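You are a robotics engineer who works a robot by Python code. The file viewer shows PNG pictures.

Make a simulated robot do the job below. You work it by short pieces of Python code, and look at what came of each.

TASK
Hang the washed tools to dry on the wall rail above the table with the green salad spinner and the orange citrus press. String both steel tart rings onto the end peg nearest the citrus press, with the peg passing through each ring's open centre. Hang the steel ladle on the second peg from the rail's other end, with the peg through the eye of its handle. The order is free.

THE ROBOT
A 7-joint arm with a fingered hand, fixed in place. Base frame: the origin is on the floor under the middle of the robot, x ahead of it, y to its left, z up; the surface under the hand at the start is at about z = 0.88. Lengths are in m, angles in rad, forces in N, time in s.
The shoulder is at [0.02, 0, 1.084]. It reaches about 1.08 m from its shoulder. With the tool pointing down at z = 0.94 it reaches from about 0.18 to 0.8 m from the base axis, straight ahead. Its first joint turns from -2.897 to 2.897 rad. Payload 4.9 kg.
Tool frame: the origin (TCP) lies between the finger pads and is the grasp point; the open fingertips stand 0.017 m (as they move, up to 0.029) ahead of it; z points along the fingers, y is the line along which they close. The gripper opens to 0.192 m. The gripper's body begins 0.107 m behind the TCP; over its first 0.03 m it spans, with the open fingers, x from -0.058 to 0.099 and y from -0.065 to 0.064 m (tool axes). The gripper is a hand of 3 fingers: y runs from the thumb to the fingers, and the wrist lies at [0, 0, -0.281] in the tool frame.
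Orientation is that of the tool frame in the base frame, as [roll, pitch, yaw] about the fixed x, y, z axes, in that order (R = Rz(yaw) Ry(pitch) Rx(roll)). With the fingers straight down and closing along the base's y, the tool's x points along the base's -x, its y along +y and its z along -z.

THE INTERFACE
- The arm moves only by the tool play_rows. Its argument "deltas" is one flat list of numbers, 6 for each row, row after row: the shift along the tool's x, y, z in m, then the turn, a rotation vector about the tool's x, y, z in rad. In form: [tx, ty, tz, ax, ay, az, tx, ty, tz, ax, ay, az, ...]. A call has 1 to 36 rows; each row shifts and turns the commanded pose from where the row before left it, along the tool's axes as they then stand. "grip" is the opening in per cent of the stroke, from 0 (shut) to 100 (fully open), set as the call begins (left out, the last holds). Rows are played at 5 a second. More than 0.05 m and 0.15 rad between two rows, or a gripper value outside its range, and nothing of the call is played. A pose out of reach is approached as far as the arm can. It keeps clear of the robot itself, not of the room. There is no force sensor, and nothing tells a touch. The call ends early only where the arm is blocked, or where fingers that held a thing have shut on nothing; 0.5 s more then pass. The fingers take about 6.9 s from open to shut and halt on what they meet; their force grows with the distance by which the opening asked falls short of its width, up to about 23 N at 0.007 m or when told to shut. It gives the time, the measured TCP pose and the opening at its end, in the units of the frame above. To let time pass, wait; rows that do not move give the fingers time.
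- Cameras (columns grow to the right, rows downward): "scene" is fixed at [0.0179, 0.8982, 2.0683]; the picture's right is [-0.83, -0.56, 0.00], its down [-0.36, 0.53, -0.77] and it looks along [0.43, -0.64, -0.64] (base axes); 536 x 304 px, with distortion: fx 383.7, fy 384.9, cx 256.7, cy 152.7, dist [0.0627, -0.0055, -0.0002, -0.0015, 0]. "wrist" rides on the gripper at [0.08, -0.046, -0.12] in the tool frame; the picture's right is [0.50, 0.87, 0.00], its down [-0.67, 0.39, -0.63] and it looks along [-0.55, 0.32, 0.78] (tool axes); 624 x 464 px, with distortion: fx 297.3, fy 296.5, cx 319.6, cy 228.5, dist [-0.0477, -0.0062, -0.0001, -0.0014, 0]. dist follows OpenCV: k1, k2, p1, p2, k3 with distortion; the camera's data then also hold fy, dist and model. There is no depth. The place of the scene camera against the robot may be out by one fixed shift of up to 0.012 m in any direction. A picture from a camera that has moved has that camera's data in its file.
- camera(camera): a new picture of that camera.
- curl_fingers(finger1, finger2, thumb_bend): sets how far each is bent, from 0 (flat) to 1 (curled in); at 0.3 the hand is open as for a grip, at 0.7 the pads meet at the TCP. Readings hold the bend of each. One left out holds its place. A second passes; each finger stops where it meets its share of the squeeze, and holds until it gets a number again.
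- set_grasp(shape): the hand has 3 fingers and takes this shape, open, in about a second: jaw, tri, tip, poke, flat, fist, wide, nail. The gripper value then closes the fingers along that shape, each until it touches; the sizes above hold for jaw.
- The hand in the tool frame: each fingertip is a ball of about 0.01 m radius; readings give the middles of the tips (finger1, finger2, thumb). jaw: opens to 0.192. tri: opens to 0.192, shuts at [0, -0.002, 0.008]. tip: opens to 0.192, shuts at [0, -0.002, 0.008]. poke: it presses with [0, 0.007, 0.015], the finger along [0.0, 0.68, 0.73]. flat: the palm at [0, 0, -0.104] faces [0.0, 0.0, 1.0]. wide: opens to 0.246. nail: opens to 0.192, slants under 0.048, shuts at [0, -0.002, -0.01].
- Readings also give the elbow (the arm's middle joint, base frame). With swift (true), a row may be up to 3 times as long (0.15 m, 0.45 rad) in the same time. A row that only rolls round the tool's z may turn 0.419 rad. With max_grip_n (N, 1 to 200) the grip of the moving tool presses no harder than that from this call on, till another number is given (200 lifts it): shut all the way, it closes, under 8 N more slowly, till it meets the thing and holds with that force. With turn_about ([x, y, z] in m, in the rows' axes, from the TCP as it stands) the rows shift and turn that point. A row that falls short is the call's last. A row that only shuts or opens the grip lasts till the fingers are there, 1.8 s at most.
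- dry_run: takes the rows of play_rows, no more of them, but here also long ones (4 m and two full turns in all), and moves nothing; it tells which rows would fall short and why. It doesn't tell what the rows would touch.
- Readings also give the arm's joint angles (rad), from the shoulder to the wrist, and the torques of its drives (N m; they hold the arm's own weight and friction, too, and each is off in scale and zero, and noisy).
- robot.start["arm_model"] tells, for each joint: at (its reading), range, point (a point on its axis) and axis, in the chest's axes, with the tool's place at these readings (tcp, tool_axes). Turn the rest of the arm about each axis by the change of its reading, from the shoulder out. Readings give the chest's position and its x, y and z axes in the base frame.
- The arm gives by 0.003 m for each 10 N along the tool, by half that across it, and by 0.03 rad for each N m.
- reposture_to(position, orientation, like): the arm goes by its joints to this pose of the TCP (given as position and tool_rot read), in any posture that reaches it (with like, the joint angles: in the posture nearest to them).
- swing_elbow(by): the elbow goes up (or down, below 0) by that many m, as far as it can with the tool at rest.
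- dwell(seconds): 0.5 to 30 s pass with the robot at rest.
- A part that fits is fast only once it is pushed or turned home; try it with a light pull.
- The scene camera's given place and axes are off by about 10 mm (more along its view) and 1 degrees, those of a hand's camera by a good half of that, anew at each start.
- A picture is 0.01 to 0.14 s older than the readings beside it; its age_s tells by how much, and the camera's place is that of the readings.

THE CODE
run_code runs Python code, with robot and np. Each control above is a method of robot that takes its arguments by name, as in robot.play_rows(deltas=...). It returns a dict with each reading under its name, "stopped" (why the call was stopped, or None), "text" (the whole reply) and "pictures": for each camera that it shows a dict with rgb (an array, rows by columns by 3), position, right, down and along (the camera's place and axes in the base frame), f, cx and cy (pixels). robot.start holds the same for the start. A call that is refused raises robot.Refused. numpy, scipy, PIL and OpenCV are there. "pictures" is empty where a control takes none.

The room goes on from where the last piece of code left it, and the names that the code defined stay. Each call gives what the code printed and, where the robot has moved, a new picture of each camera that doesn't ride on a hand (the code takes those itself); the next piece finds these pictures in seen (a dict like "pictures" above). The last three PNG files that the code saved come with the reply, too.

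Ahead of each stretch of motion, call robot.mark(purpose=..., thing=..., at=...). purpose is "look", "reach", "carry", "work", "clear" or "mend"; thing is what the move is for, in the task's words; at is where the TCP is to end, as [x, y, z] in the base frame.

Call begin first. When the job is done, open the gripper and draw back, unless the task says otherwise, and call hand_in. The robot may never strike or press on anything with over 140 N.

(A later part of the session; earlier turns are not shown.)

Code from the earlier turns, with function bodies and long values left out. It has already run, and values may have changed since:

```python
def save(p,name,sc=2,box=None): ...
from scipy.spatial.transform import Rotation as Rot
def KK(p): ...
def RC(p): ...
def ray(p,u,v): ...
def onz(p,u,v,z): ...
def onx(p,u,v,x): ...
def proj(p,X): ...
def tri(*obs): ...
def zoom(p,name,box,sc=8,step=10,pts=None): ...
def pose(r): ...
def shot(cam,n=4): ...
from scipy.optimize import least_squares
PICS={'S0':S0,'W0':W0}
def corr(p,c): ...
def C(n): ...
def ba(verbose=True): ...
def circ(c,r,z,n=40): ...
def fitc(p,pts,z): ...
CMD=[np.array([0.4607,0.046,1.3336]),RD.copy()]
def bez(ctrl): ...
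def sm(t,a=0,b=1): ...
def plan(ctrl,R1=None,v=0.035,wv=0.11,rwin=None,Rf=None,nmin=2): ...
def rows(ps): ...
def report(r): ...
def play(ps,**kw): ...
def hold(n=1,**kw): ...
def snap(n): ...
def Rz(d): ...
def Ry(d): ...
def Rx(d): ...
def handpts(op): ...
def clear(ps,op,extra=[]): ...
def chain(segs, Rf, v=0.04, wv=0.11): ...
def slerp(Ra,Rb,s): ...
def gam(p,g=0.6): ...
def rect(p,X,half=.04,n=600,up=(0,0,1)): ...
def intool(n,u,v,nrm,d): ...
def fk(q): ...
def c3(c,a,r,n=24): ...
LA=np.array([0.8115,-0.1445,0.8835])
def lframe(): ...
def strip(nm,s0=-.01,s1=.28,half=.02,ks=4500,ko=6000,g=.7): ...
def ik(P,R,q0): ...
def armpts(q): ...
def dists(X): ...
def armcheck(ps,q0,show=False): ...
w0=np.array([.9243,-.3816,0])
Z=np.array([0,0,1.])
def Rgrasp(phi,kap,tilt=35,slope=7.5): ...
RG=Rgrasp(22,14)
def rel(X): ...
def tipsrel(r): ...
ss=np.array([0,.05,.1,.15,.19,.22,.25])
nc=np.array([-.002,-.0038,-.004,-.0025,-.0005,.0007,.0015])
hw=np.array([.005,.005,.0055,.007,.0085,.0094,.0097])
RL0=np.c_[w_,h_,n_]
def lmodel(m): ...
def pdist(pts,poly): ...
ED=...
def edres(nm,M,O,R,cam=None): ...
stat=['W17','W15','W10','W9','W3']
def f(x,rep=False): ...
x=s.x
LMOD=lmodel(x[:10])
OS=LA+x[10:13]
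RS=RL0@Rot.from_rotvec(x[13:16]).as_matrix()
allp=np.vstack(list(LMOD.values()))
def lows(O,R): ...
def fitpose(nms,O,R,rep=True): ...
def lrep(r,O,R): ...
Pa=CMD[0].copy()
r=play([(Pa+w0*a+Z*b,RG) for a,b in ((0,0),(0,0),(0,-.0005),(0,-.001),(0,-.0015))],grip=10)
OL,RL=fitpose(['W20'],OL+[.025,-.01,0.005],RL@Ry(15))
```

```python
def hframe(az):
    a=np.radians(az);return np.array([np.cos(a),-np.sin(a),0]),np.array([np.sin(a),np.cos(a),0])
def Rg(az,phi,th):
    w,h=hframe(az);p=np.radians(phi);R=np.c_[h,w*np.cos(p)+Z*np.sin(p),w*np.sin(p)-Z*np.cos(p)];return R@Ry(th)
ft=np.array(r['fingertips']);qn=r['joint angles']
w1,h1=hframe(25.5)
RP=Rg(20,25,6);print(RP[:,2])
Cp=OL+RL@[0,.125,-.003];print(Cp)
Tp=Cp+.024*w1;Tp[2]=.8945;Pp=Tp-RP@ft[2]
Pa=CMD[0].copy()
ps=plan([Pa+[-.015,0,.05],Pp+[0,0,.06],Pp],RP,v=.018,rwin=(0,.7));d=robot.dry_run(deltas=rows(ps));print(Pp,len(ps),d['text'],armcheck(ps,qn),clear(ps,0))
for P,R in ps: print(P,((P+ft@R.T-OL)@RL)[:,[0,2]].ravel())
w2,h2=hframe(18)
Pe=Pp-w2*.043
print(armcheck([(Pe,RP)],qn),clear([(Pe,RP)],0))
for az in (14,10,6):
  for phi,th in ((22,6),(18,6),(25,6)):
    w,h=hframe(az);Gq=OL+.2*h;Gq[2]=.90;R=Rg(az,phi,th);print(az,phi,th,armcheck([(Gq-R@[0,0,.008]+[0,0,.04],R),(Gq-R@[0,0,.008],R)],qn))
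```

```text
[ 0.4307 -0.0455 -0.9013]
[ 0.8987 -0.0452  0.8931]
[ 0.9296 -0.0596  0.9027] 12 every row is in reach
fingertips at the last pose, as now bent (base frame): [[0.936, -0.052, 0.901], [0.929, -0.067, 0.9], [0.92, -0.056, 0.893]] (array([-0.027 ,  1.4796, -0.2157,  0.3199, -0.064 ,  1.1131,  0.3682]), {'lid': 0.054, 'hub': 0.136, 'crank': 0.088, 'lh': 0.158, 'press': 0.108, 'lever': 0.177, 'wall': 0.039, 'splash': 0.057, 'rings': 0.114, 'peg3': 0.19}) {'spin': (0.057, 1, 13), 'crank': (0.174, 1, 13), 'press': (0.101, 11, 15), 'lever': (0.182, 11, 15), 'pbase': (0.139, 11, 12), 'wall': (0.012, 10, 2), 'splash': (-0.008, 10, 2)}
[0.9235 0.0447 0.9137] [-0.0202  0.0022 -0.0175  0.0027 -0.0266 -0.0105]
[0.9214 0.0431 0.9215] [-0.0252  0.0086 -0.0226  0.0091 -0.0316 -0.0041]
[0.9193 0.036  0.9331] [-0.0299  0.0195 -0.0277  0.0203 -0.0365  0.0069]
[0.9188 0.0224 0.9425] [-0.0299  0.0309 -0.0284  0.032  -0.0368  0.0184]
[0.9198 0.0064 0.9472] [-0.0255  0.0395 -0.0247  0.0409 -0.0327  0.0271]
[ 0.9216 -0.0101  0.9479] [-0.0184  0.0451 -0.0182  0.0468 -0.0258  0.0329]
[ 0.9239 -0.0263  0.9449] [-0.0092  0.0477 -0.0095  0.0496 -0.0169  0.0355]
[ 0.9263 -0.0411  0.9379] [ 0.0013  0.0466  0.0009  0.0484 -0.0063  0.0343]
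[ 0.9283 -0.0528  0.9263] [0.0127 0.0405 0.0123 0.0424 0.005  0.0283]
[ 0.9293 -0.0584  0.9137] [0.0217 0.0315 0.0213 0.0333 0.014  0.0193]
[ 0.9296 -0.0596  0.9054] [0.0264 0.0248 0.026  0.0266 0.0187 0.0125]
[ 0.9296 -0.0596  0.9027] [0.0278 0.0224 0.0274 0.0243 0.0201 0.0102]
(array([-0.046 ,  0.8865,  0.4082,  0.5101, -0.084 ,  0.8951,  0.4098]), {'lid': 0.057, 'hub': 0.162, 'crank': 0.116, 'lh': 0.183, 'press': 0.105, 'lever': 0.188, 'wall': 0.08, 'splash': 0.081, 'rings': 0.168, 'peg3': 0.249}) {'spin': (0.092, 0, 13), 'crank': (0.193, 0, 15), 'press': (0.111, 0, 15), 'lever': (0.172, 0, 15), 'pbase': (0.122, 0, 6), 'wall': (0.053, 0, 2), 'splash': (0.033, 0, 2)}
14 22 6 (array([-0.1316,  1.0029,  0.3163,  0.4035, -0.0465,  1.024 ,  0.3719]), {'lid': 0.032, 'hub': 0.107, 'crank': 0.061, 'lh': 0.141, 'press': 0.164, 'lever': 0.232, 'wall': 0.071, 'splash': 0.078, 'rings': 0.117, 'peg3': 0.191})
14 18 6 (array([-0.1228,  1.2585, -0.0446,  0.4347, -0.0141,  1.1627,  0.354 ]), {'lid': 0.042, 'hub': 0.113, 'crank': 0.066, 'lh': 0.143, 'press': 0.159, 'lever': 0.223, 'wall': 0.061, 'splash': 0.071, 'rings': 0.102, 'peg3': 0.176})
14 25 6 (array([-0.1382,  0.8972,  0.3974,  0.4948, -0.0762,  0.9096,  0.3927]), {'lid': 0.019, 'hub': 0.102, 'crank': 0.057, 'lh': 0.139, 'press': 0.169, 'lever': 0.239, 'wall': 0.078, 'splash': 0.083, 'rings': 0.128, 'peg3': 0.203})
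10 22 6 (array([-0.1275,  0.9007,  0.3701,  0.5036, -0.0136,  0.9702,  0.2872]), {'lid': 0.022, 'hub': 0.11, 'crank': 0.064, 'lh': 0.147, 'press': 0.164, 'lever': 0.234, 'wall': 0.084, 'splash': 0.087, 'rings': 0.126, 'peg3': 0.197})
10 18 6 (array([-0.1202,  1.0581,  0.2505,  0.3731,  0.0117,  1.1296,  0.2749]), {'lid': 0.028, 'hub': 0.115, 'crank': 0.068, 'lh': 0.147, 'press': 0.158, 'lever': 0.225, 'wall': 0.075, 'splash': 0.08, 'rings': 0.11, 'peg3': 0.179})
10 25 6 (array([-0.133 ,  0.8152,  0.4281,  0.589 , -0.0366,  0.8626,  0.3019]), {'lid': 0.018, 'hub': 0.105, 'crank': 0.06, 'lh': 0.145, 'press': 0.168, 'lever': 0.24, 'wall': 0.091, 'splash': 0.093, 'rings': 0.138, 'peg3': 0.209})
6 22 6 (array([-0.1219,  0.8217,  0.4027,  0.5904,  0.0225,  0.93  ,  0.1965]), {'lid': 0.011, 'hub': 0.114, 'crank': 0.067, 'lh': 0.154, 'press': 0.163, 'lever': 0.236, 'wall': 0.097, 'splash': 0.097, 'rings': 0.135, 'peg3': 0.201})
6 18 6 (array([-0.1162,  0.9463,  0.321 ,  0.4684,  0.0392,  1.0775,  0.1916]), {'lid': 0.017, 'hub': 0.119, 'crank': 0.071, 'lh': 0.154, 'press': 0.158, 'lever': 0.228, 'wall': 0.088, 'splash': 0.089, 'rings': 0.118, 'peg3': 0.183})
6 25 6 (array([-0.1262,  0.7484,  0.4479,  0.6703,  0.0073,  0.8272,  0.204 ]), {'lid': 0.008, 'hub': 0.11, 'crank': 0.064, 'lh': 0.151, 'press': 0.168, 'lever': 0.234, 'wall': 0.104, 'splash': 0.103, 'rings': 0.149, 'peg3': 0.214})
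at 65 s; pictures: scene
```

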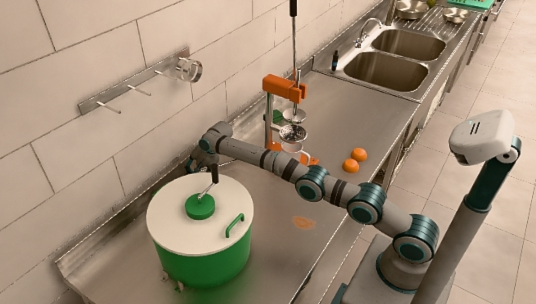

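```python
RP=Rg(11,27,4)
Cp=OL+RL@[0,.12,-.003];Tp=Cp+.022*w1;Tp[2]=.8945;Pp=Tp-RP@ft[2]
ps=plan([Pa+[-.015,0,.05],Pp+[0,0,.06],Pp],RP,v=.018,rwin=(0,.7));d=robot.dry_run(deltas=rows(ps));cl=clear(ps,0);print(Pp,len(ps),d['text'],armcheck(ps,qn),cl)
assert 'every row' in d['text'] and cl['splash'][0]>-.004
Pe=Pp-w2*.034
robot.mark(purpose='mend',thing='steel ladle',at=[float(v) for v in Pe])
r=play(ps);snap('W21');P,R=pose(r);print((P+np.array(r['fingertips'])@R.T))
assert r['stopped'] is None
r=play(plan([Pe],v=.006));snap('W22');snap('S22');P,R=pose(r);print((P+np.array(r['fingertips'])@R.T))
zoom(gam(PICS['W21'],.6),'a.png',(0,0,624,464),2,step=50,pts=proj(C('W21'),OL+allp@RL.T))
zoom(gam(PICS['W22'],.6),'b.png',(0,0,624,464),2,step=50)
```

```text
[ 0.9259 -0.0616  0.903 ] 12 every row is in reach
fingertips at the last pose, as now bent (base frame): [[0.931, -0.053, 0.901], [0.927, -0.069, 0.901], [0.916, -0.059, 0.893]] (array([-0.0149,  1.1882,  0.1871,  0.2822, -0.0294,  1.009 ,  0.1999]), {'lid': 0.054, 'hub': 0.136, 'crank': 0.089, 'lh': 0.158, 'press': 0.1, 'lever': 0.177, 'wall': 0.047, 'splash': 0.062, 'rings': 0.121, 'peg3': 0.192}) {'spin': (0.057, 1, 13), 'crank': (0.173, 2, 13), 'press': (0.089, 10, 15), 'lever': (0.167, 10, 15), 'pbase': (0.131, 11, 12), 'wall': (0.023, 10, 2), 'splash': (0.003, 10, 2)}
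t 67.7 stopped None pos [ 0.9261 -0.0619  0.9045] err [ 0.0002 -0.0003  0.0015] rerr [-0.0013  0.0023 -0.0005] open 0.0188 
 tips [[0.0168, 0.0092, 0.0073], [-0.0166, 0.0098, 0.0078], [-0.0003, -0.0168, 0.0065]] bend [0.66, 0.66, 0.66] 
 q [-0.014, 1.194, 0.164, 0.3, -0.026, 1.009, 0.195] tau [1.05, -25.34, -23.26, -15.58, -1.22, -0.78, 0.16]
[[ 0.9401 -0.047   0.9033]
 [ 0.9356 -0.08    0.901 ]
 [ 0.9144 -0.0595  0.8911]]
t 70.0 stopped None pos [ 0.8946 -0.0506  0.9071] err [0.0011 0.0005 0.0041] rerr [-0.0071  0.0032 -0.0022] open 0.0196 
 tips [[0.0168, 0.0092, 0.0073], [-0.0166, 0.0098, 0.0078], [0.0001, -0.019, 0.0065]] bend [0.66, 0.66, 0.66] 
 q [-0.03, 0.869, 0.429, 0.504, -0.042, 0.859, 0.223] tau [-1.6, -22.7, -22.17, -13.55, -0.61, 0.36, 0.11]
[[ 0.9086 -0.0357  0.9059]
 [ 0.9042 -0.0687  0.9036]
 [ 0.8811 -0.0474  0.8926]]
at 70 s; pictures: scene, a.png, b.png
```

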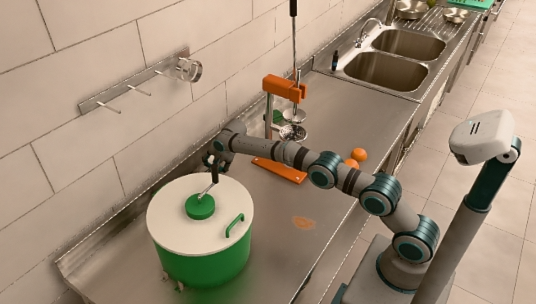

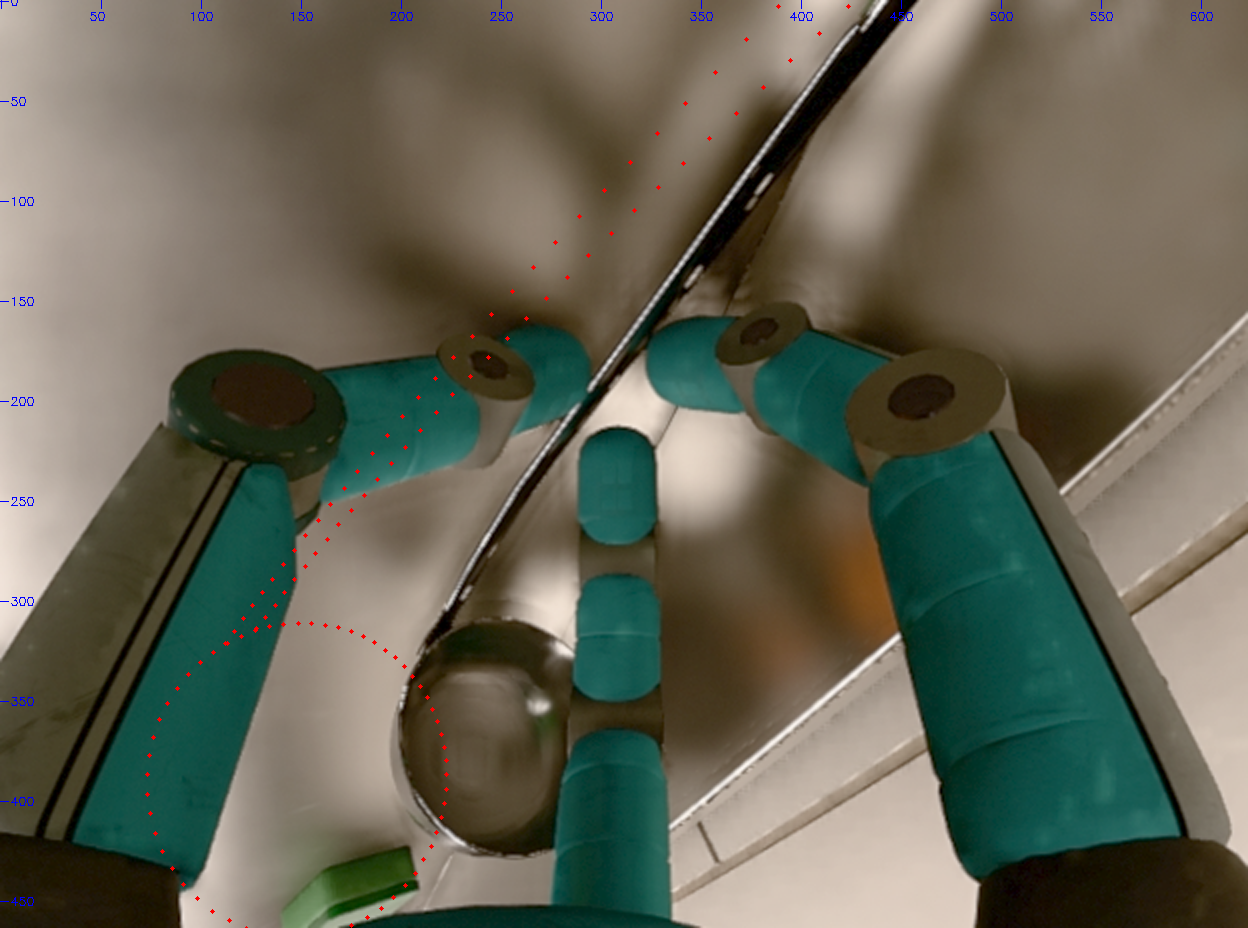

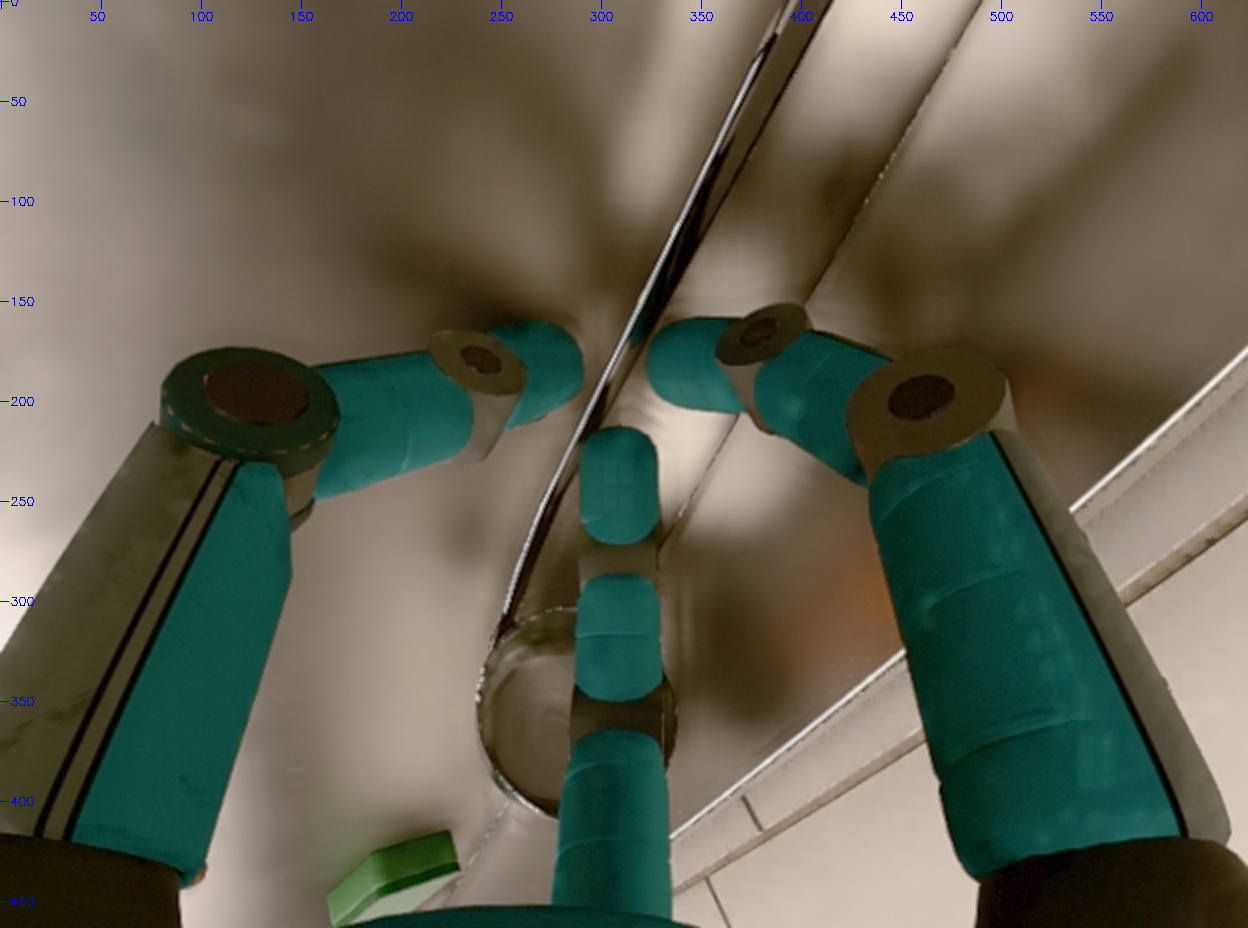

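```python
zoom(gam(PICS['W22'],.6),'a.png',(220,230,360,420),6,step=10)
zoom(gam(PICS['W22'],.6),'b.png',(270,0,430,240),5,step=10)
zoom(PICS['S22'],'c.png',(170,100,290,200),8)
```

```text
at 70 s; pictures: a.png, b.png, c.png
```

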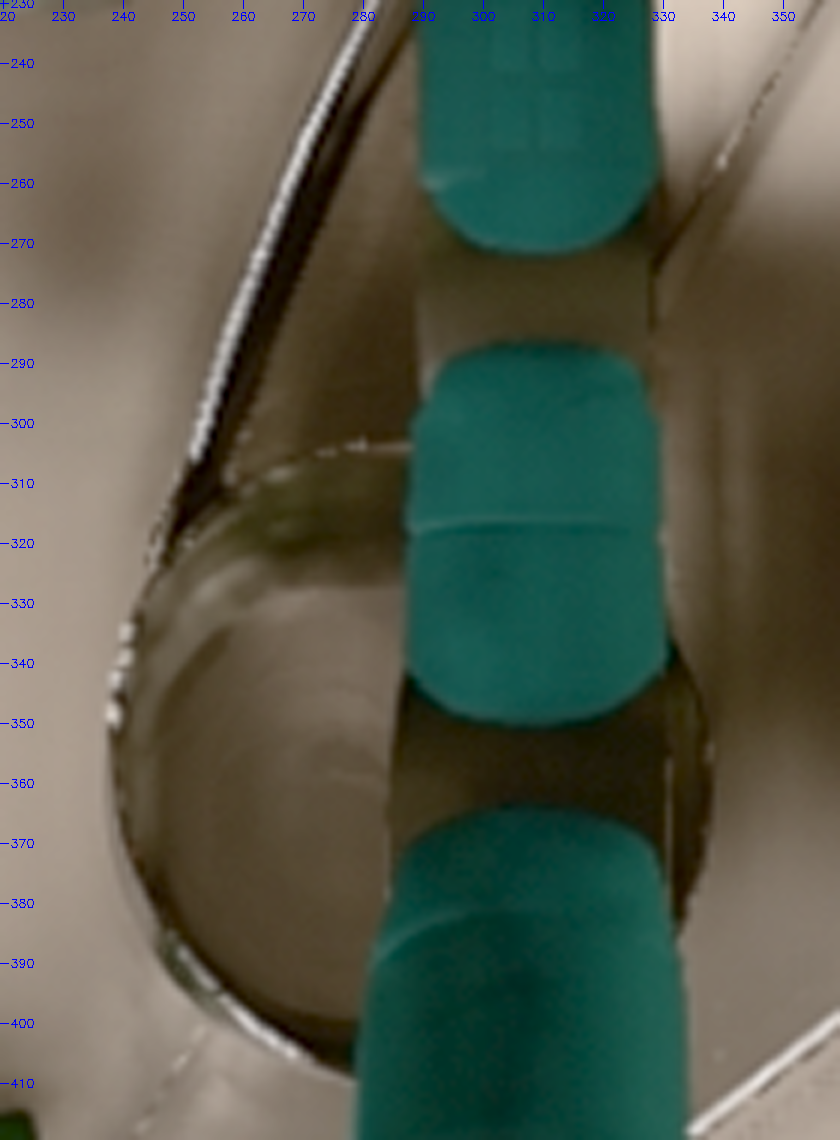

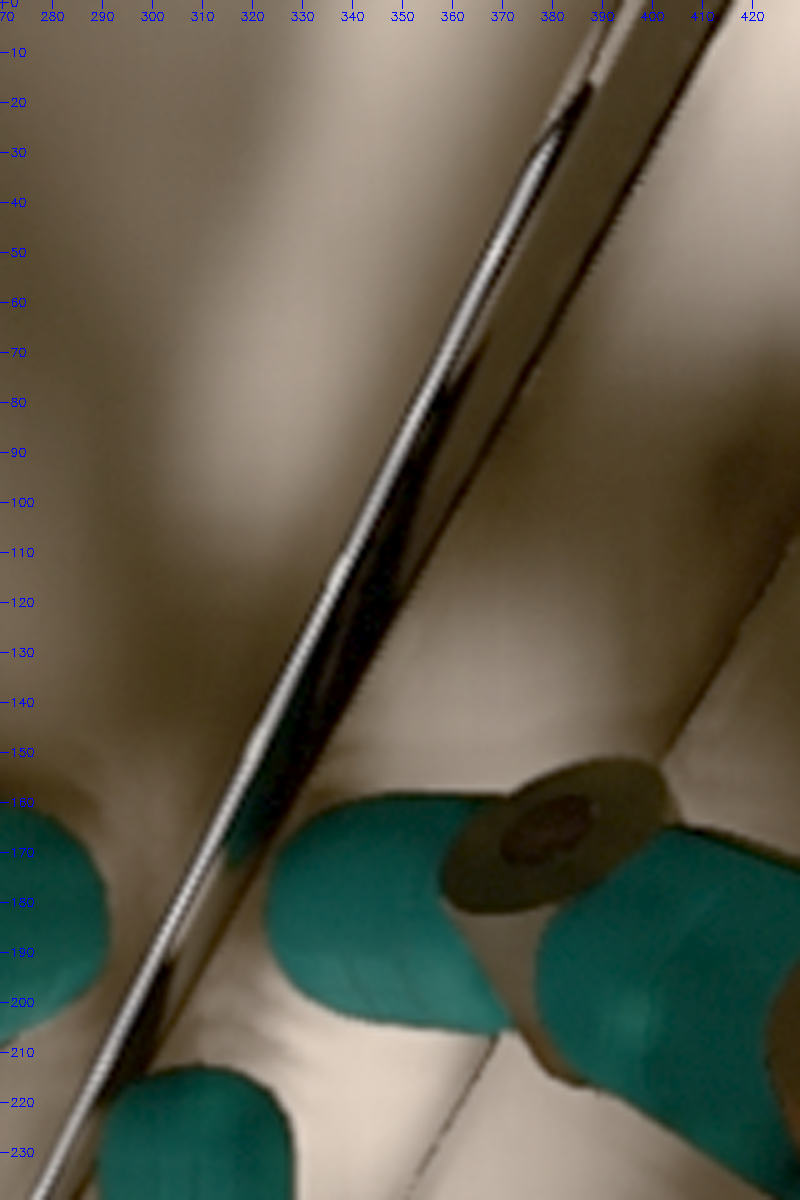

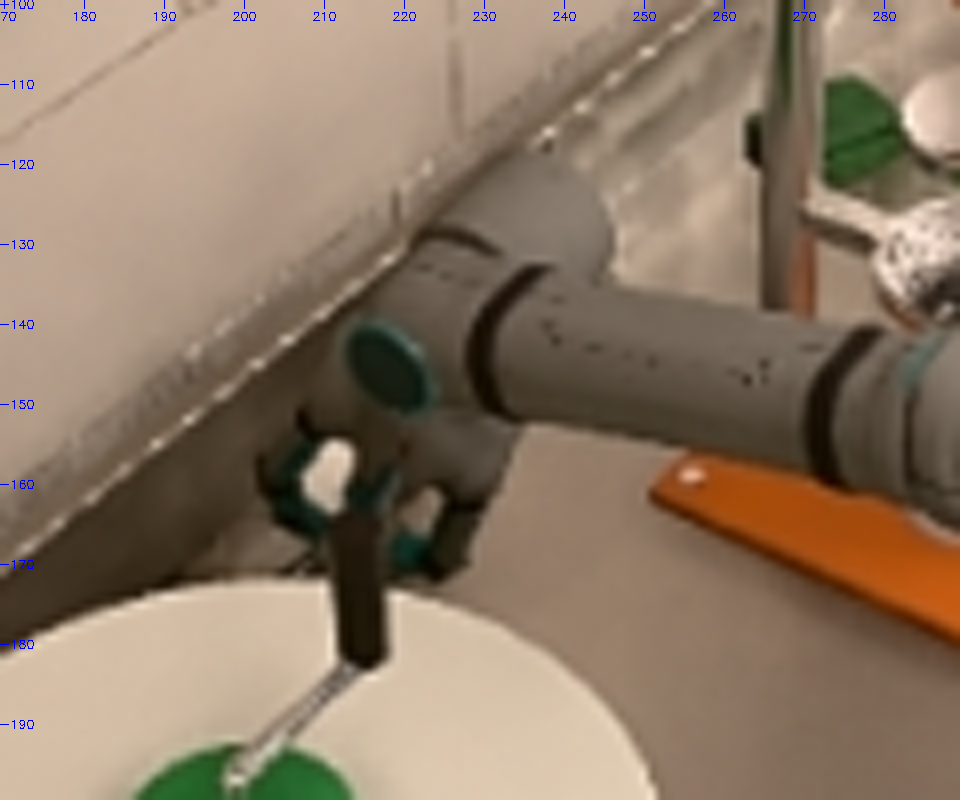

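```python
ED['W22']=dict(n=[(393,2),(377,31),(360,70),(337.5,115),(320,151),(302,189),(290,214),(279,236),(268,260),(259,282),(252,305)],f=[(415,2),(393,44),(374,80),(350,121),(330,157),(310,196),(287,235),(274,260),(262,290)],r=[(287,304),(272,305.5),(260,311.5),(250,321),(240.5,337),(238.5,352),(242,372),(250,389),(260,400),(275,407.5),(332,336),(338,356),(335.5,377)])
OL,RL=fitpose(['W22'],np.array([.885,-.17,.90]),np.c_[hframe(6)[0],hframe(6)[1],Z]@Ry(55));lrep(r,OL,RL)
print(OL,RL,'roll',np.degrees(np.arcsin(-RL[2,0])))
zoom(gam(PICS['W22'],.6),'a.png',(200,0,440,464),2.5,step=20,pts=proj(C('W22'),OL+allp@RL.T))
```

```text
rms 0.97 sd [0.0057 0.0035 0.0065 0.0031 0.0279 0.0356]
rot [-1.658  40.0485 33.5321] low [0.9207, 0.8768] centre [-0.0051 -0.0477  0.0524] near [-0.0111 -0.0527  0.0579]
tips in ladle frame [[ 0.0312  0.1555  0.0042]
 [ 0.0209  0.1237  0.0026]
 [ 0.0145  0.1451 -0.0221]]
[ 0.9039 -0.1931  0.8866] [[ 0.7783 -0.1421  0.6116]
 [ 0.2455  0.9654 -0.0882]
 [-0.5778  0.2188  0.7863]] roll 35.29881240710504
at 70 s; pictures: a.png
```

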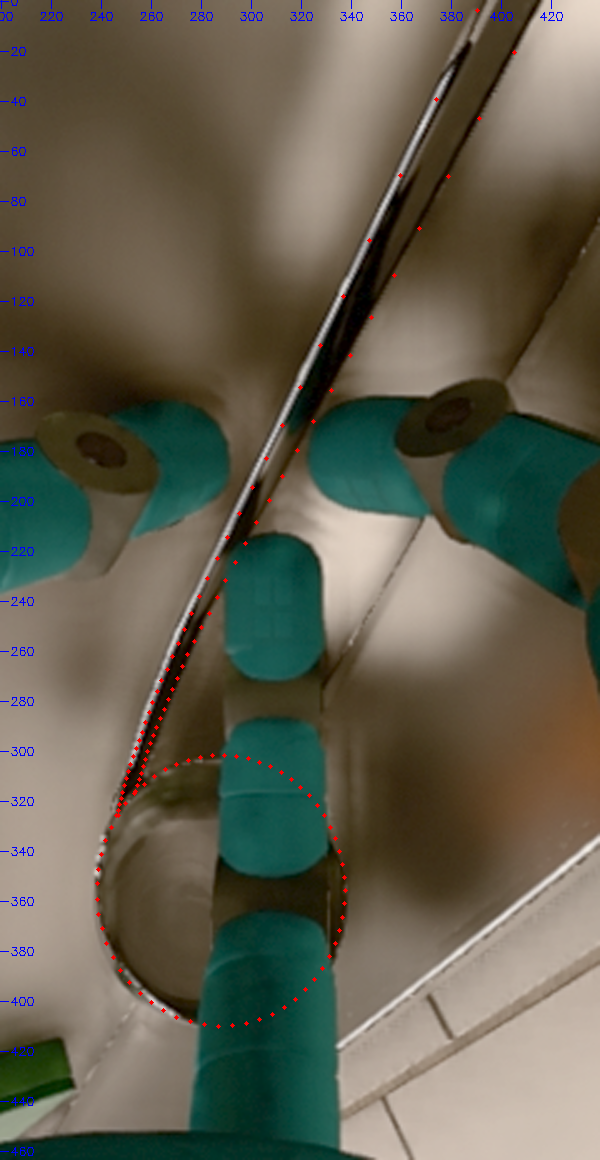

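```python
def fittable(nm,O,R,hookz=.883,rimz=.880):
    M=LMOD;c=np.array([0,.15,0]);Cw=O+R@c;HK=np.vstack([M['n'][40:],M['f'][40:]])
    def un(x): R2=R@Rot.from_rotvec(x[3:]).as_matrix();return Cw+x[:3]-R2@c,R2
    def f(x):
        O2,R2=un(x);return np.r_[edres(nm,M,O2,R2),np.repeat([((O2+HK@R2.T)[:,2].min()-hookz)/.001,((O2+M['r']@R2.T)[:,2].min()-rimz)/.003],6)]
    s=least_squares(f,np.zeros(6),x_scale=.01);print('rms',s.fun[:-12].std().round(2));return un(s.x)
for hz in (.90,.89,.883):
    OL,RL=fittable('W22',np.array([.895,-.19,.89]),np.c_[hframe(0)[0],hframe(0)[1],Z]@Ry(35),hz);lrep(r,OL,RL);print(OL,'az',np.degrees(np.arctan2(RL[0,1],RL[1,1])),'roll',np.degrees(np.arcsin(-RL[2,0])))
zoom(gam(PICS['W22'],.6),'a.png',(200,0,440,464),2.5,step=20,pts=proj(C('W22'),OL+allp@RL.T))
```

```text
rms 1.11
rot [-4.0966 35.9089 28.102 ] low [0.9001, 0.8775] centre [ 0.0062 -0.0341  0.0346] near [-0.0005 -0.0383  0.0398]
tips in ladle frame [[ 0.0137  0.1545  0.0071]
 [ 0.0068  0.1219  0.0052]
 [-0.0033  0.143  -0.0184]]
[ 0.9043 -0.1896  0.8863] az -4.1188137734622146 roll 33.20856990017232
rms 1.23
rot [-5.4084 34.1302 25.5486] low [0.8901, 0.8778] centre [ 0.0121 -0.0285  0.026 ] near [ 0.005  -0.0323  0.031 ]
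tips in ladle frame [[ 0.0057  0.1534  0.0093]
 [ 0.0005  0.1205  0.007 ]
 [-0.0113  0.1415 -0.016 ]]
[ 0.9044 -0.1882  0.8861] az -2.09418069112259 roll 32.20537377733738
rms 1.32
rot [-6.3788 32.8734 23.7565] low [0.8831, 0.8781] centre [ 0.0162 -0.0247  0.0199] near [ 0.0089 -0.0282  0.0249]
tips in ladle frame [[ 0.0004  0.1522  0.011 ]
 [-0.0038  0.1191  0.0085]
 [-0.0167  0.1398 -0.0142]]
[ 0.9043 -0.1869  0.8861] az -0.6631832461964055 roll 31.423150645719176
at 70 s; pictures: a.png
```

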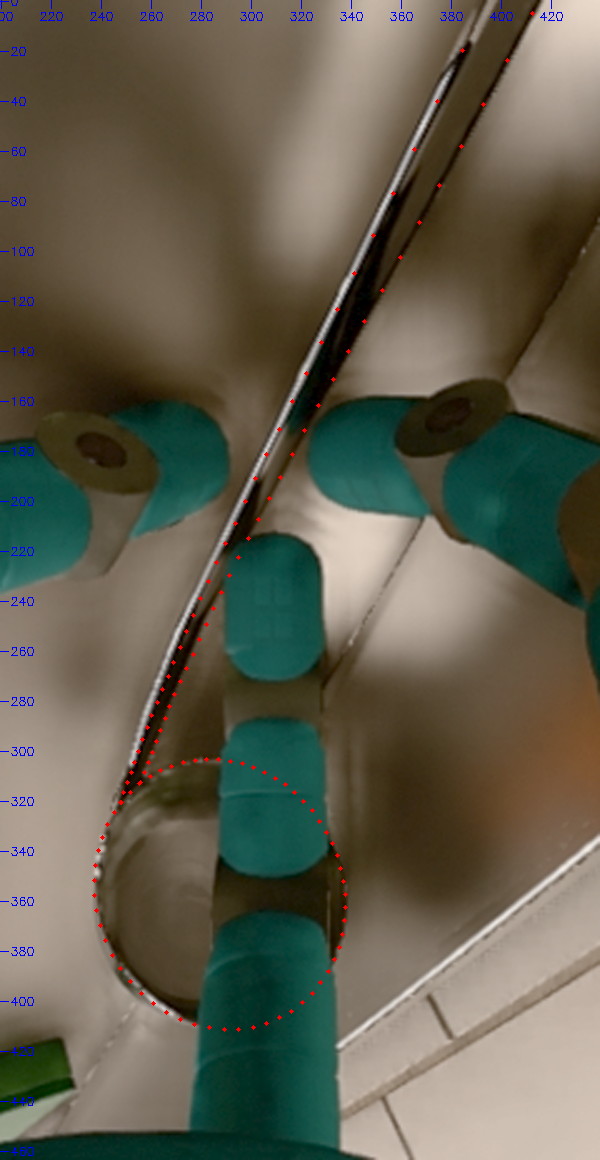

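```python
RG2=Rg(0,23,1)
Cg=OL+RL@[0,.21,0];Pg=Cg-RG2@[0,-.0055,.0075];print(Cg,Pg)
Hv=Pg+[-.016,0,.017];Pa=CMD[0].copy()
ps=plan([Pa+[-.012,0,.028],Hv+[0,-.03,.006],Hv],RG2,v=.016);d=robot.dry_run(deltas=rows(ps+[(Pg,RG2)]));ac=armcheck(ps+[(Pg,RG2)],r['joint angles']);print(len(ps),d['text'],ac)
assert 'every row' in d['text'] and min(ac[1].values())>.02
robot.mark(purpose='reach',thing='steel ladle',at=[float(v) for v in Pg])
r=play(ps,grip=12);snap('W23')
zoom(gam(PICS['W23'],.6),'a.png',(100,40,400,464),3,step=20,pts=proj(C('W23'),OL+allp@RL.T))
zoom(gam(PICS['W23'],.6),'b.png',(270,70,410,230),7,step=10)
```

```text
[0.9019 0.0226 0.9009] [0.904  0.0224 0.9099]
9 every row is in reach
fingertips at the last pose, as now bent (base frame): [[0.916, 0.039, 0.905], [0.916, 0.005, 0.905], [0.889, 0.022, 0.895]] (array([-0.1108,  1.1226,  0.1996,  0.3471, -0.0296,  1.0716,  0.1162]), {'lid': 0.034, 'hub': 0.12, 'crank': 0.073, 'lh': 0.148, 'press': 0.097, 'lever': 0.176, 'wall': 0.059, 'splash': 0.073, 'rings': 0.137, 'peg3': 0.212})
t 72.4 stopped None pos [0.8875 0.0235 0.9245] err [-0.0005  0.0011 -0.0024] rerr [ 0.0058 -0.0015  0.0033] open 0.0213 
 tips [[0.0181, 0.01, 0.0078], [-0.0183, 0.0101, 0.0079], [-0.0006, -0.0211, 0.0083]] bend [0.65, 0.65, 0.66] 
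 q [-0.113, 0.972, 0.304, 0.435, -0.031, 1.035, 0.124] tau [0.1, -27.78, -25.63, -16.96, -1.18, -0.82, 0.09]
at 72 s; pictures: scene, a.png, b.png
```

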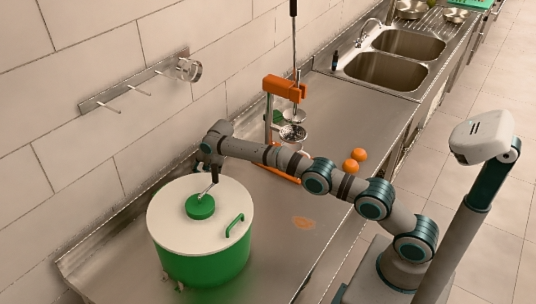

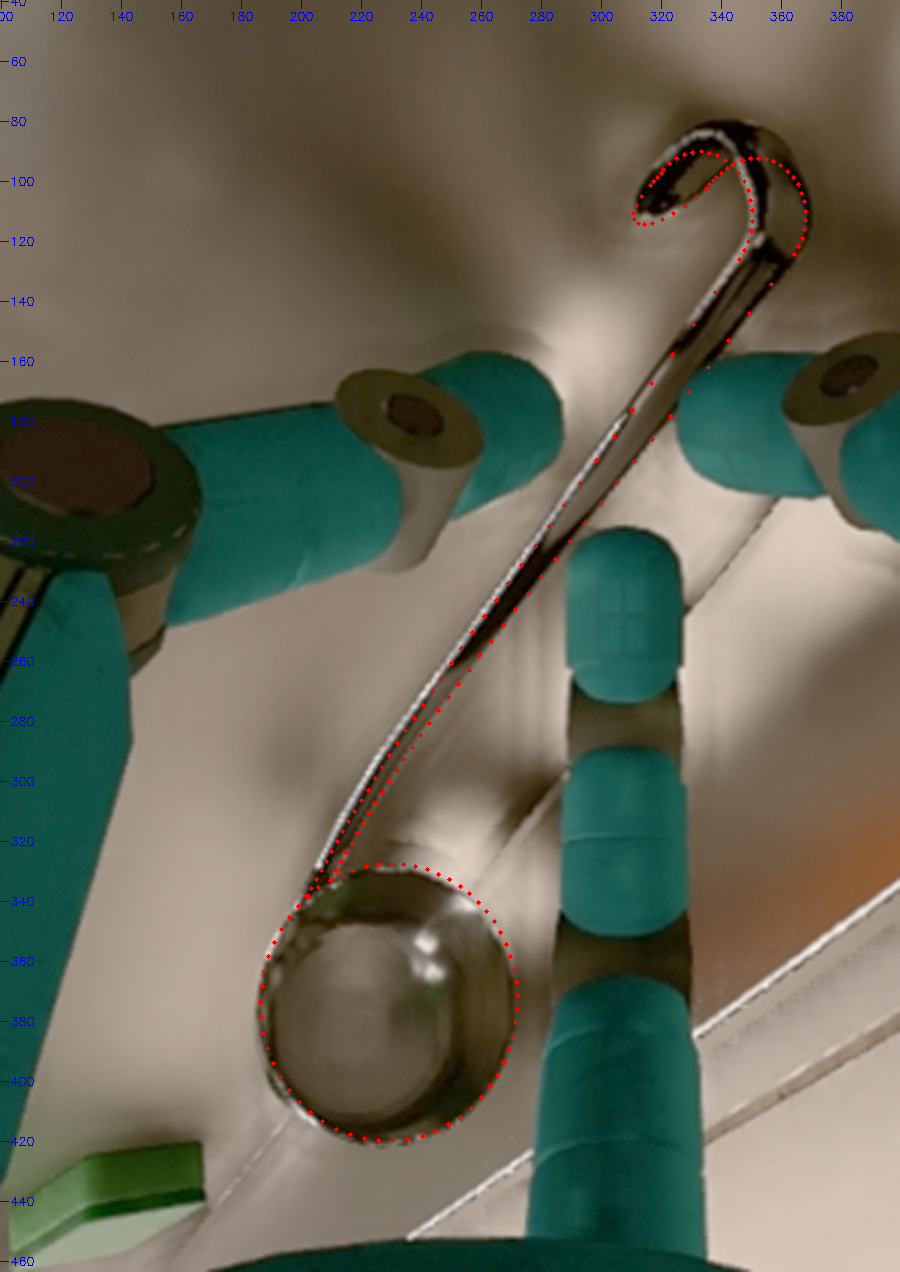

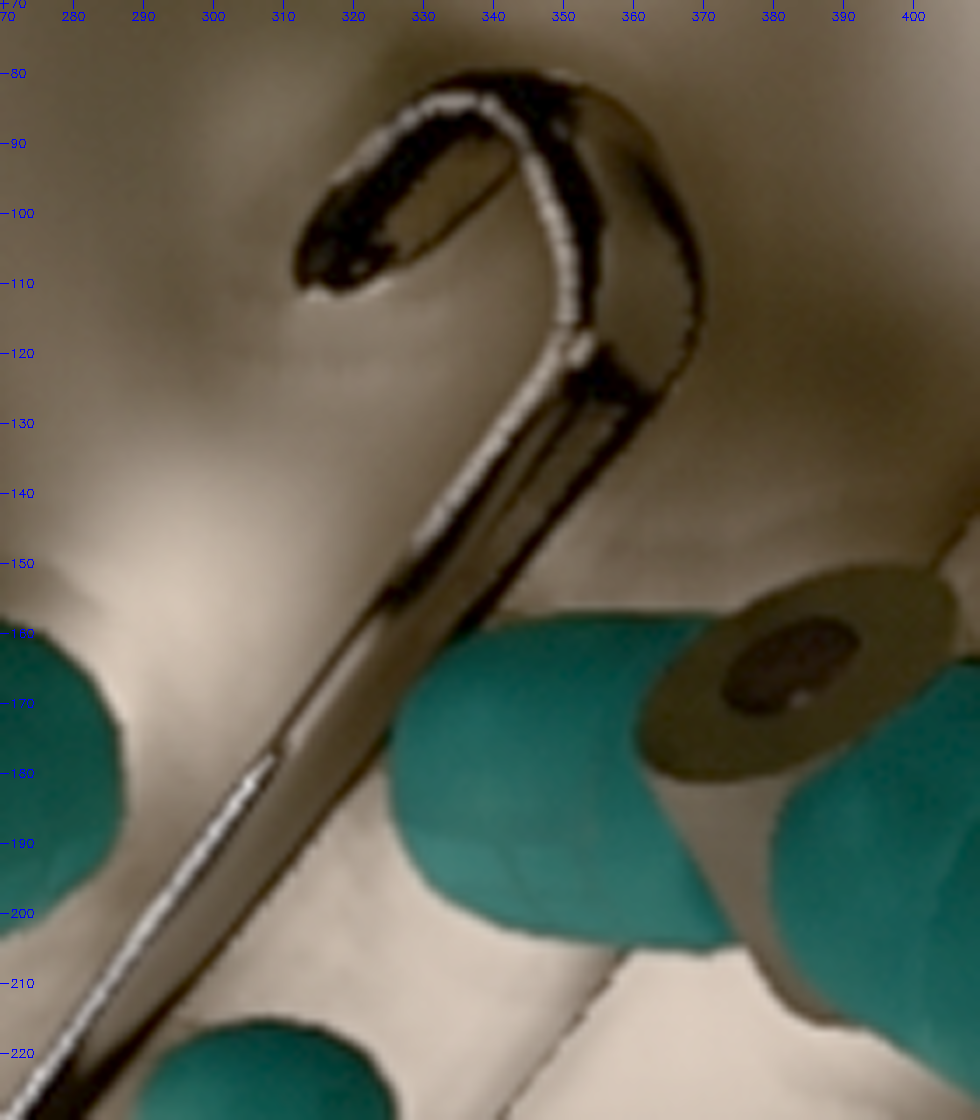

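```python
from scipy.interpolate import CubicSpline
ED['W23']=dict(n=[(274,225),(290,202),(308,179),(320,163),(331,146),(343,129),(350.5,118),(350.5,108),(347,96),(342,87),(336,83.5),(329,85.5),(321,92),(314,101),(312,108),(247,264),(226,293),(205,328)],f=[(318,111),(326,108),(334,102),(342,94),(370,112),(367,122),(358,133),(345,149),(324,176),(308,197),(293,215),(255,260),(232,292),(214,325)],r=[(228,328),(250,333),(266,350),(272,372),(267,397),(251,415),(230,421),(207,415),(193,400),(187,378),(190,357),(201,340)])
hk0=np.array([[.246,.0015],[.2535,.0003],[.2595,-.0055],[.2615,-.0115],[.2585,-.0165],[.251,-.0185],[.241,-.0195]])
hw0=np.array([.0098,.0098,.0095,.009,.0085,.008])
def lmodel2(m):
    hk=m[:14].reshape(7,2);hwk=m[14:20];Rb,tb=m[20:22];n2=np.r_[m[22:28],hk[0,1]];w2=np.r_[m[28:34],hwk[0]];s2=np.r_[ss[:6],hk[0,0]]
    S=np.linspace(0,hk[0,0],40);u=np.r_[np.linspace(0,5,21)[1:],5+np.sin(np.linspace(0,np.pi/2,8)[1:])];Q=CubicSpline(np.arange(7),hk)(u)
    H=np.r_[np.interp(u[:20],np.arange(6),hwk),hwk[-1]*np.cos(np.linspace(0,np.pi/2,8)[1:])]
    SS=np.r_[S,Q[:,0]];N=np.r_[np.interp(S,s2,n2),Q[:,1]];HW=np.r_[np.interp(S,s2,w2),H]
    b=np.linspace(0,2*np.pi,61);up=Rb*(1-np.cos(b))
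    return dict(n=np.c_[-HW,SS,N],f=np.c_[HW,SS,N],r=np.c_[Rb*np.sin(b),up*np.sin(tb),n2[0]+up*np.cos(tb)])
m20=np.r_[hk0.ravel(),hw0,.042,-.05,nc[:6],hw[:6]];sg=np.r_[[.0012]*14,[.001]*6,.002,.1,.0002,[.0015]*5,[.0007]*6]
groups=[(stat,OS,RS)]+[([n],*fitpose([n],O,R,False)) for n,O,R in (('W18',LA+x[31:34],RL0@Rot.from_rotvec(x[34:37]).as_matrix()),)]
groups.append((['W19'],*fitpose(['W19'],groups[1][1]+[.003,0,0],Rz(-4)@groups[1][2],False)))
groups.append((['W20'],*fitpose(['W20'],np.array([.8462,-.1585,.8874]),groups[1][2],False)))
groups.append((['W23','W22'],OL,RL))
alln=[n for g in groups for n in g[0]];CC={n:C(n) for n in alln}
def f2(y,rep=False):
    M=lmodel2(y[:34]);rr=[(y[:34]-m20)/sg];k=34;out=[]
    for nms,O,R in groups:
        O2=O+y[k:k+3];R2=R@Rot.from_rotvec(y[k+3:k+6]).as_matrix();k+=6;out.append((O2,R2))
        lo=[(O2+Q@R2.T)[:,2].min() for Q in (np.vstack([M['n'][40:],M['f'][40:]]),M['r'])];rr.append((np.array(lo)-.8825)/[.0007,.001])
        for nm in nms:
            d=y[k:k+3];k+=3;e=edres(nm,M,O2,R2,corr(CC[nm],np.r_[d,0,0,0]));rr+=[e/.8,d/.0006]
            if rep:print(nm,e.std().round(2),d,np.round(lo,4))
    return out if rep else np.concatenate(rr)
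s=least_squares(f2,np.r_[m20,np.zeros(6*len(groups)+3*len(alln))],loss='soft_l1',x_scale=.01,max_nfev=40);y=s.x;out=f2(y,True)
print(y[:14].reshape(7,2),y[14:20],y[20:22],y[22:28],y[28:34])
LMOD=lmodel2(y[:34]);mL2=y[:34].copy();allp=np.vstack(list(LMOD.values()));OL,RL=fitpose(['W23'],*out[-1]);lrep(r,OL,RL);lrep(r,*out[-1])
print(OL,'az',np.degrees(np.arctan2(RL[0,1],RL[1,1])),'roll',np.degrees(np.arcsin(-RL[2,0])),OL+RL@[0,.212,0],out[-1][0]+out[-1][1]@[0,.212,0])
zoom(gam(PICS['W23'],.6),'b.png',(270,70,410,230),7,step=10,pts=proj(C('W23'),OL+allp@RL.T))
```

```text
W17 0.77 [-0.0005 -0.0002  0.0001] [0.882  0.8839]
W15 0.48 [0.0003 0.0013 0.0001] [0.882  0.8839]
W10 0.56 [ 0.0003 -0.0003  0.0003] [0.882  0.8839]
W9 0.7 [ 0.0001  0.0009 -0.0002] [0.882  0.8839]
W3 0.8 [ 0. -0.  0.] [0.882  0.8839]
W18 0.79 [ 0.0002  0.0003 -0.0004] [0.8823 0.8806]
W19 0.82 [ 0.0001  0.0002 -0.0002] [0.8826 0.8806]
W20 0.68 [ 0.0001  0.0001 -0.0001] [0.8826 0.8809]
W23 0.48 [0.0001 0.0001 0.0004] [0.8829 0.8797]
W22 0.74 [-0.0001  0.     -0.0005] [0.8829 0.8797]
[[ 0.246   0.0016]
 [ 0.2552  0.0005]
 [ 0.259  -0.0052]
 [ 0.2605 -0.0114]
 [ 0.2578 -0.0156]
 [ 0.2495 -0.0184]
 [ 0.2409 -0.0201]] [0.01   0.0101 0.0096 0.0092 0.0091 0.0091] [ 0.0424 -0.0781] [-0.002  -0.0067 -0.0058 -0.0028 -0.0011  0.0005] [0.0055 0.0053 0.0057 0.0069 0.009  0.0094]
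rms 0.45 sd [0.0009 0.0004 0.0013 0.0032 0.0127 0.0061]
rot [-6.2107 31.544  24.0179] low [0.8838, 0.88] centre [ 0.0149 -0.0234  0.0211] near [ 0.0075 -0.027   0.0258]
tips in ladle frame [[-0.0102  0.2287  0.0151]
 [-0.0114  0.1924  0.0166]
 [-0.0293  0.2097 -0.0093]]
rot [-6.2858 31.3464 23.9038] low [0.8829, 0.8797] centre [ 0.0159 -0.0235  0.0202] near [ 0.0084 -0.027   0.025 ]
tips in ladle frame [[-0.0113  0.2291  0.0154]
 [-0.0125  0.1928  0.0168]
 [-0.0305  0.2101 -0.0089]]
[ 0.9045 -0.1852  0.8874] az -0.8976693389748036 roll 30.085341639352098 [0.9012 0.0263 0.9022] [0.902  0.0259 0.9013]
at 72 s; pictures: b.png
```

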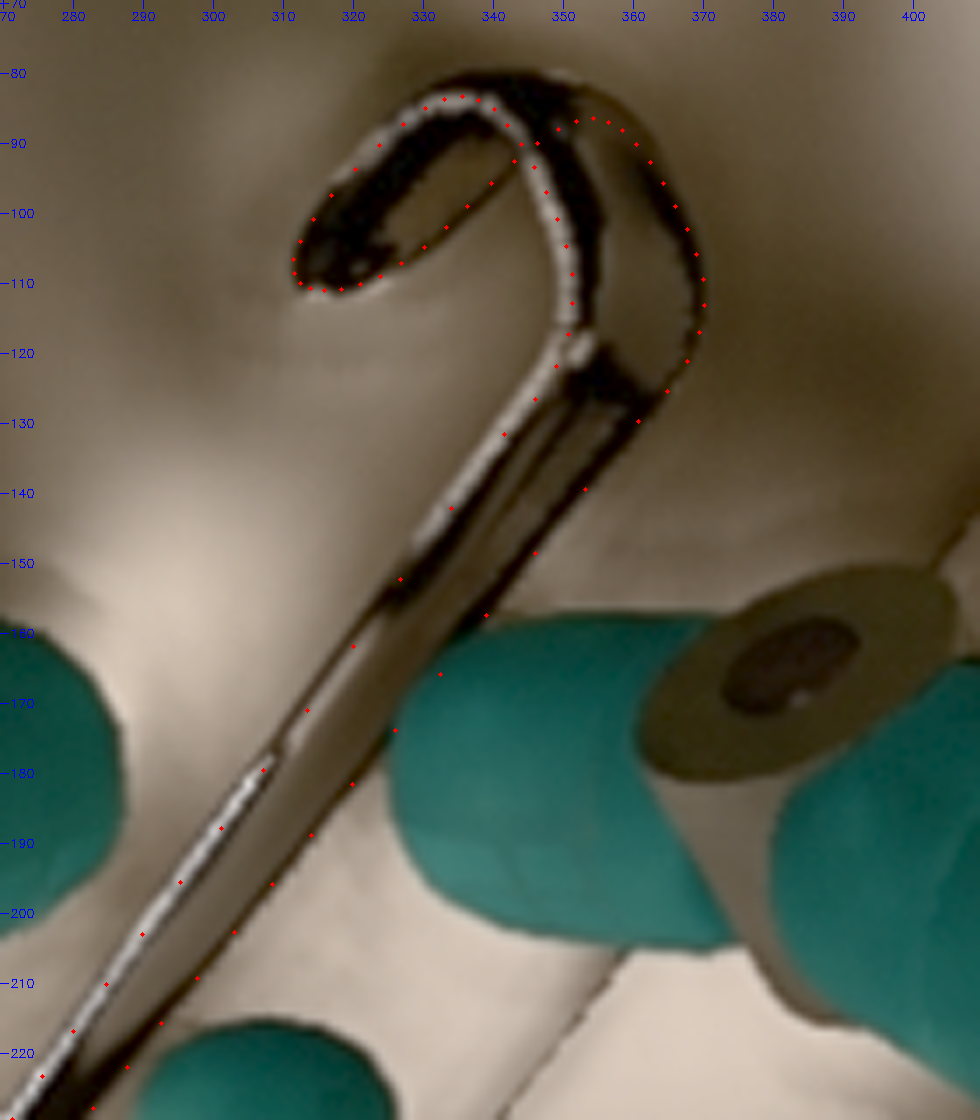

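```python
RG2=Rg(4,23,1)
Cg=np.array([.9016,.022,.9013]);Pg=Cg-RG2@[0,-.0055,.0068];print(Pg)
ps=plan([Pg+[-.008,0,.007],Pg],RG2,v=.008);d=robot.dry_run(deltas=rows(ps));print(len(ps),d['text'],armcheck(ps,r['joint angles']))
assert 'every row' in d['text']
r=play(ps);snap('W24');lrep(r,OL,RL)
zoom(gam(PICS['W24'],.6),'a.png',(100,40,400,464),3,step=20,pts=proj(C('W24'),OL+allp@RL.T))
```

```text
[0.904  0.0217 0.9097]
6 every row is in reach
fingertips at the last pose, as now bent (base frame): [[0.918, 0.039, 0.905], [0.915, 0.003, 0.904], [0.888, 0.023, 0.893]] (array([-0.1196,  1.1204,  0.2046,  0.35  , -0.0645,  1.0696,  0.2056]), {'lid': 0.035, 'hub': 0.114, 'crank': 0.069, 'lh': 0.143, 'press': 0.156, 'lever': 0.223, 'wall': 0.059, 'splash': 0.073, 'rings': 0.138, 'peg3': 0.213})
t 73.9 stopped None pos [0.905  0.0209 0.9081] err [ 0.001  -0.0008 -0.0016] rerr [ 0.0039  0.0003 -0.0034] open 0.0213 
 tips [[0.0181, 0.01, 0.0078], [-0.0183, 0.0101, 0.0079], [-0.0006, -0.0211, 0.0083]] bend [0.65, 0.65, 0.66] 
 q [-0.119, 1.138, 0.19, 0.34, -0.065, 1.08, 0.201] tau [-0.74, -28.43, -25.95, -16.3, -1.25, -0.9, 0.09]
rot [-6.2107 31.544  24.0179] low [0.8838, 0.88] centre [ 0.0149 -0.0234  0.0211] near [ 0.0075 -0.027   0.0258]
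tips in ladle frame [[ 0.0139  0.2239  0.0105]
 [ 0.0107  0.1876  0.0109]
 [-0.006   0.2067 -0.0145]]
at 74 s; pictures: scene, a.png
```

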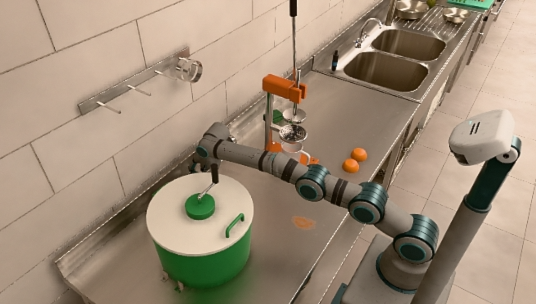

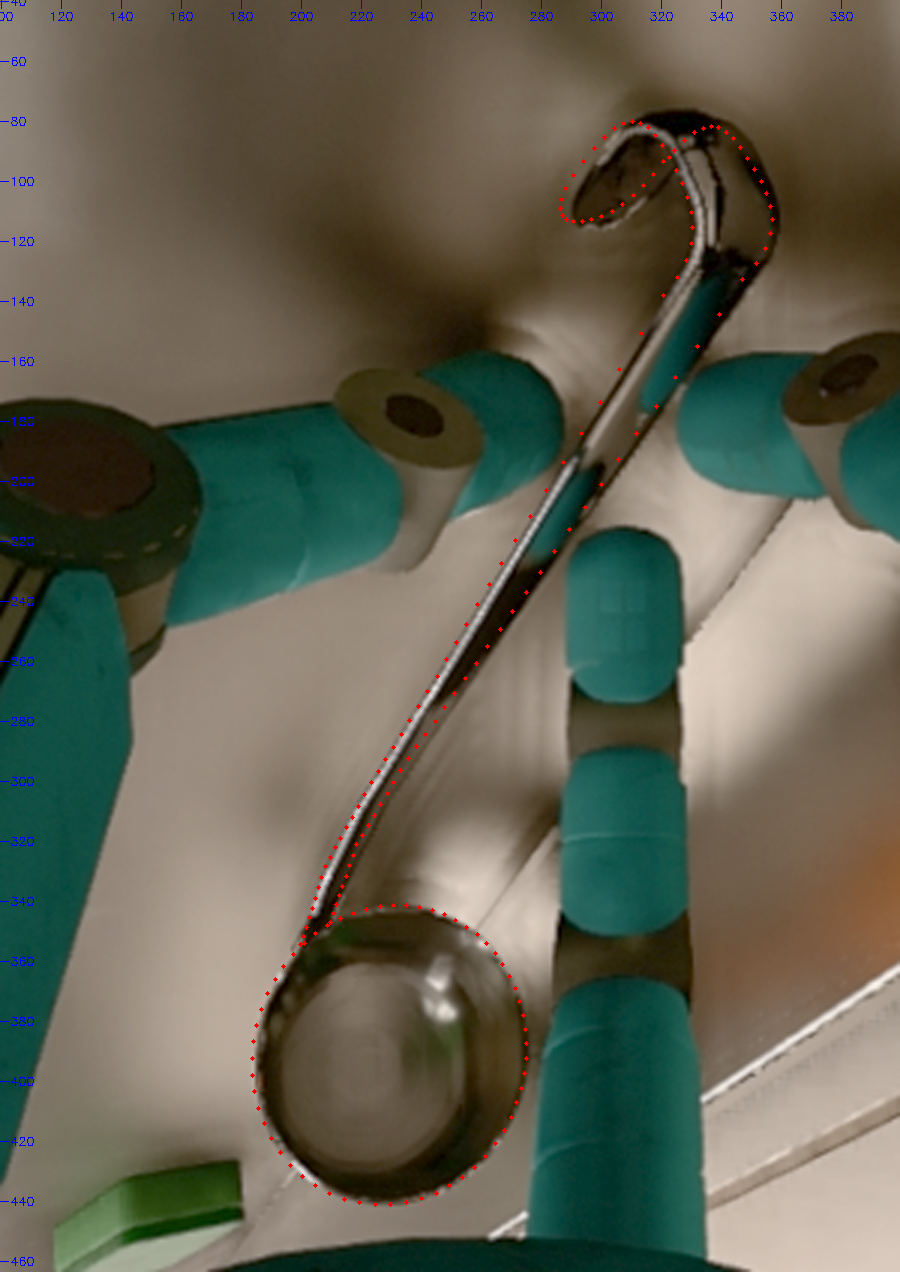

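```python
Pa=CMD[0].copy()
r=play([(Pa+[-a,0,b],RG2) for a,b in ((0,0),(0,0),(.001,0),(.004,.0005),(.009,.001),(.014,.0015),(.017,.002),(.018,.002))],grip=4);snap('W25')
zoom(gam(PICS['W25'],.6),'a.png',(100,40,400,464),3,step=20)
zoom(gam(PICS['W25'],.6),'b.png',(250,70,390,230),7,step=10)
```

```text
t 76.4 stopped None pos [0.887  0.0216 0.9109] err [ 0.001  -0.0001 -0.0008] rerr [ 0.004   0.0007 -0.0043] open 0.0119 
 tips [[0.0071, 0.0059, 0.0041], [-0.0082, 0.0063, 0.0043], [0.0004, -0.0123, 0.0073]] bend [0.71, 0.71, 0.68] 
 q [-0.122, 0.958, 0.333, 0.456, -0.068, 1.002, 0.209] tau [-0.68, -27.04, -26.27, -17.43, -1.17, -0.61, 0.12]
at 76 s; pictures: scene, a.png, b.png
```

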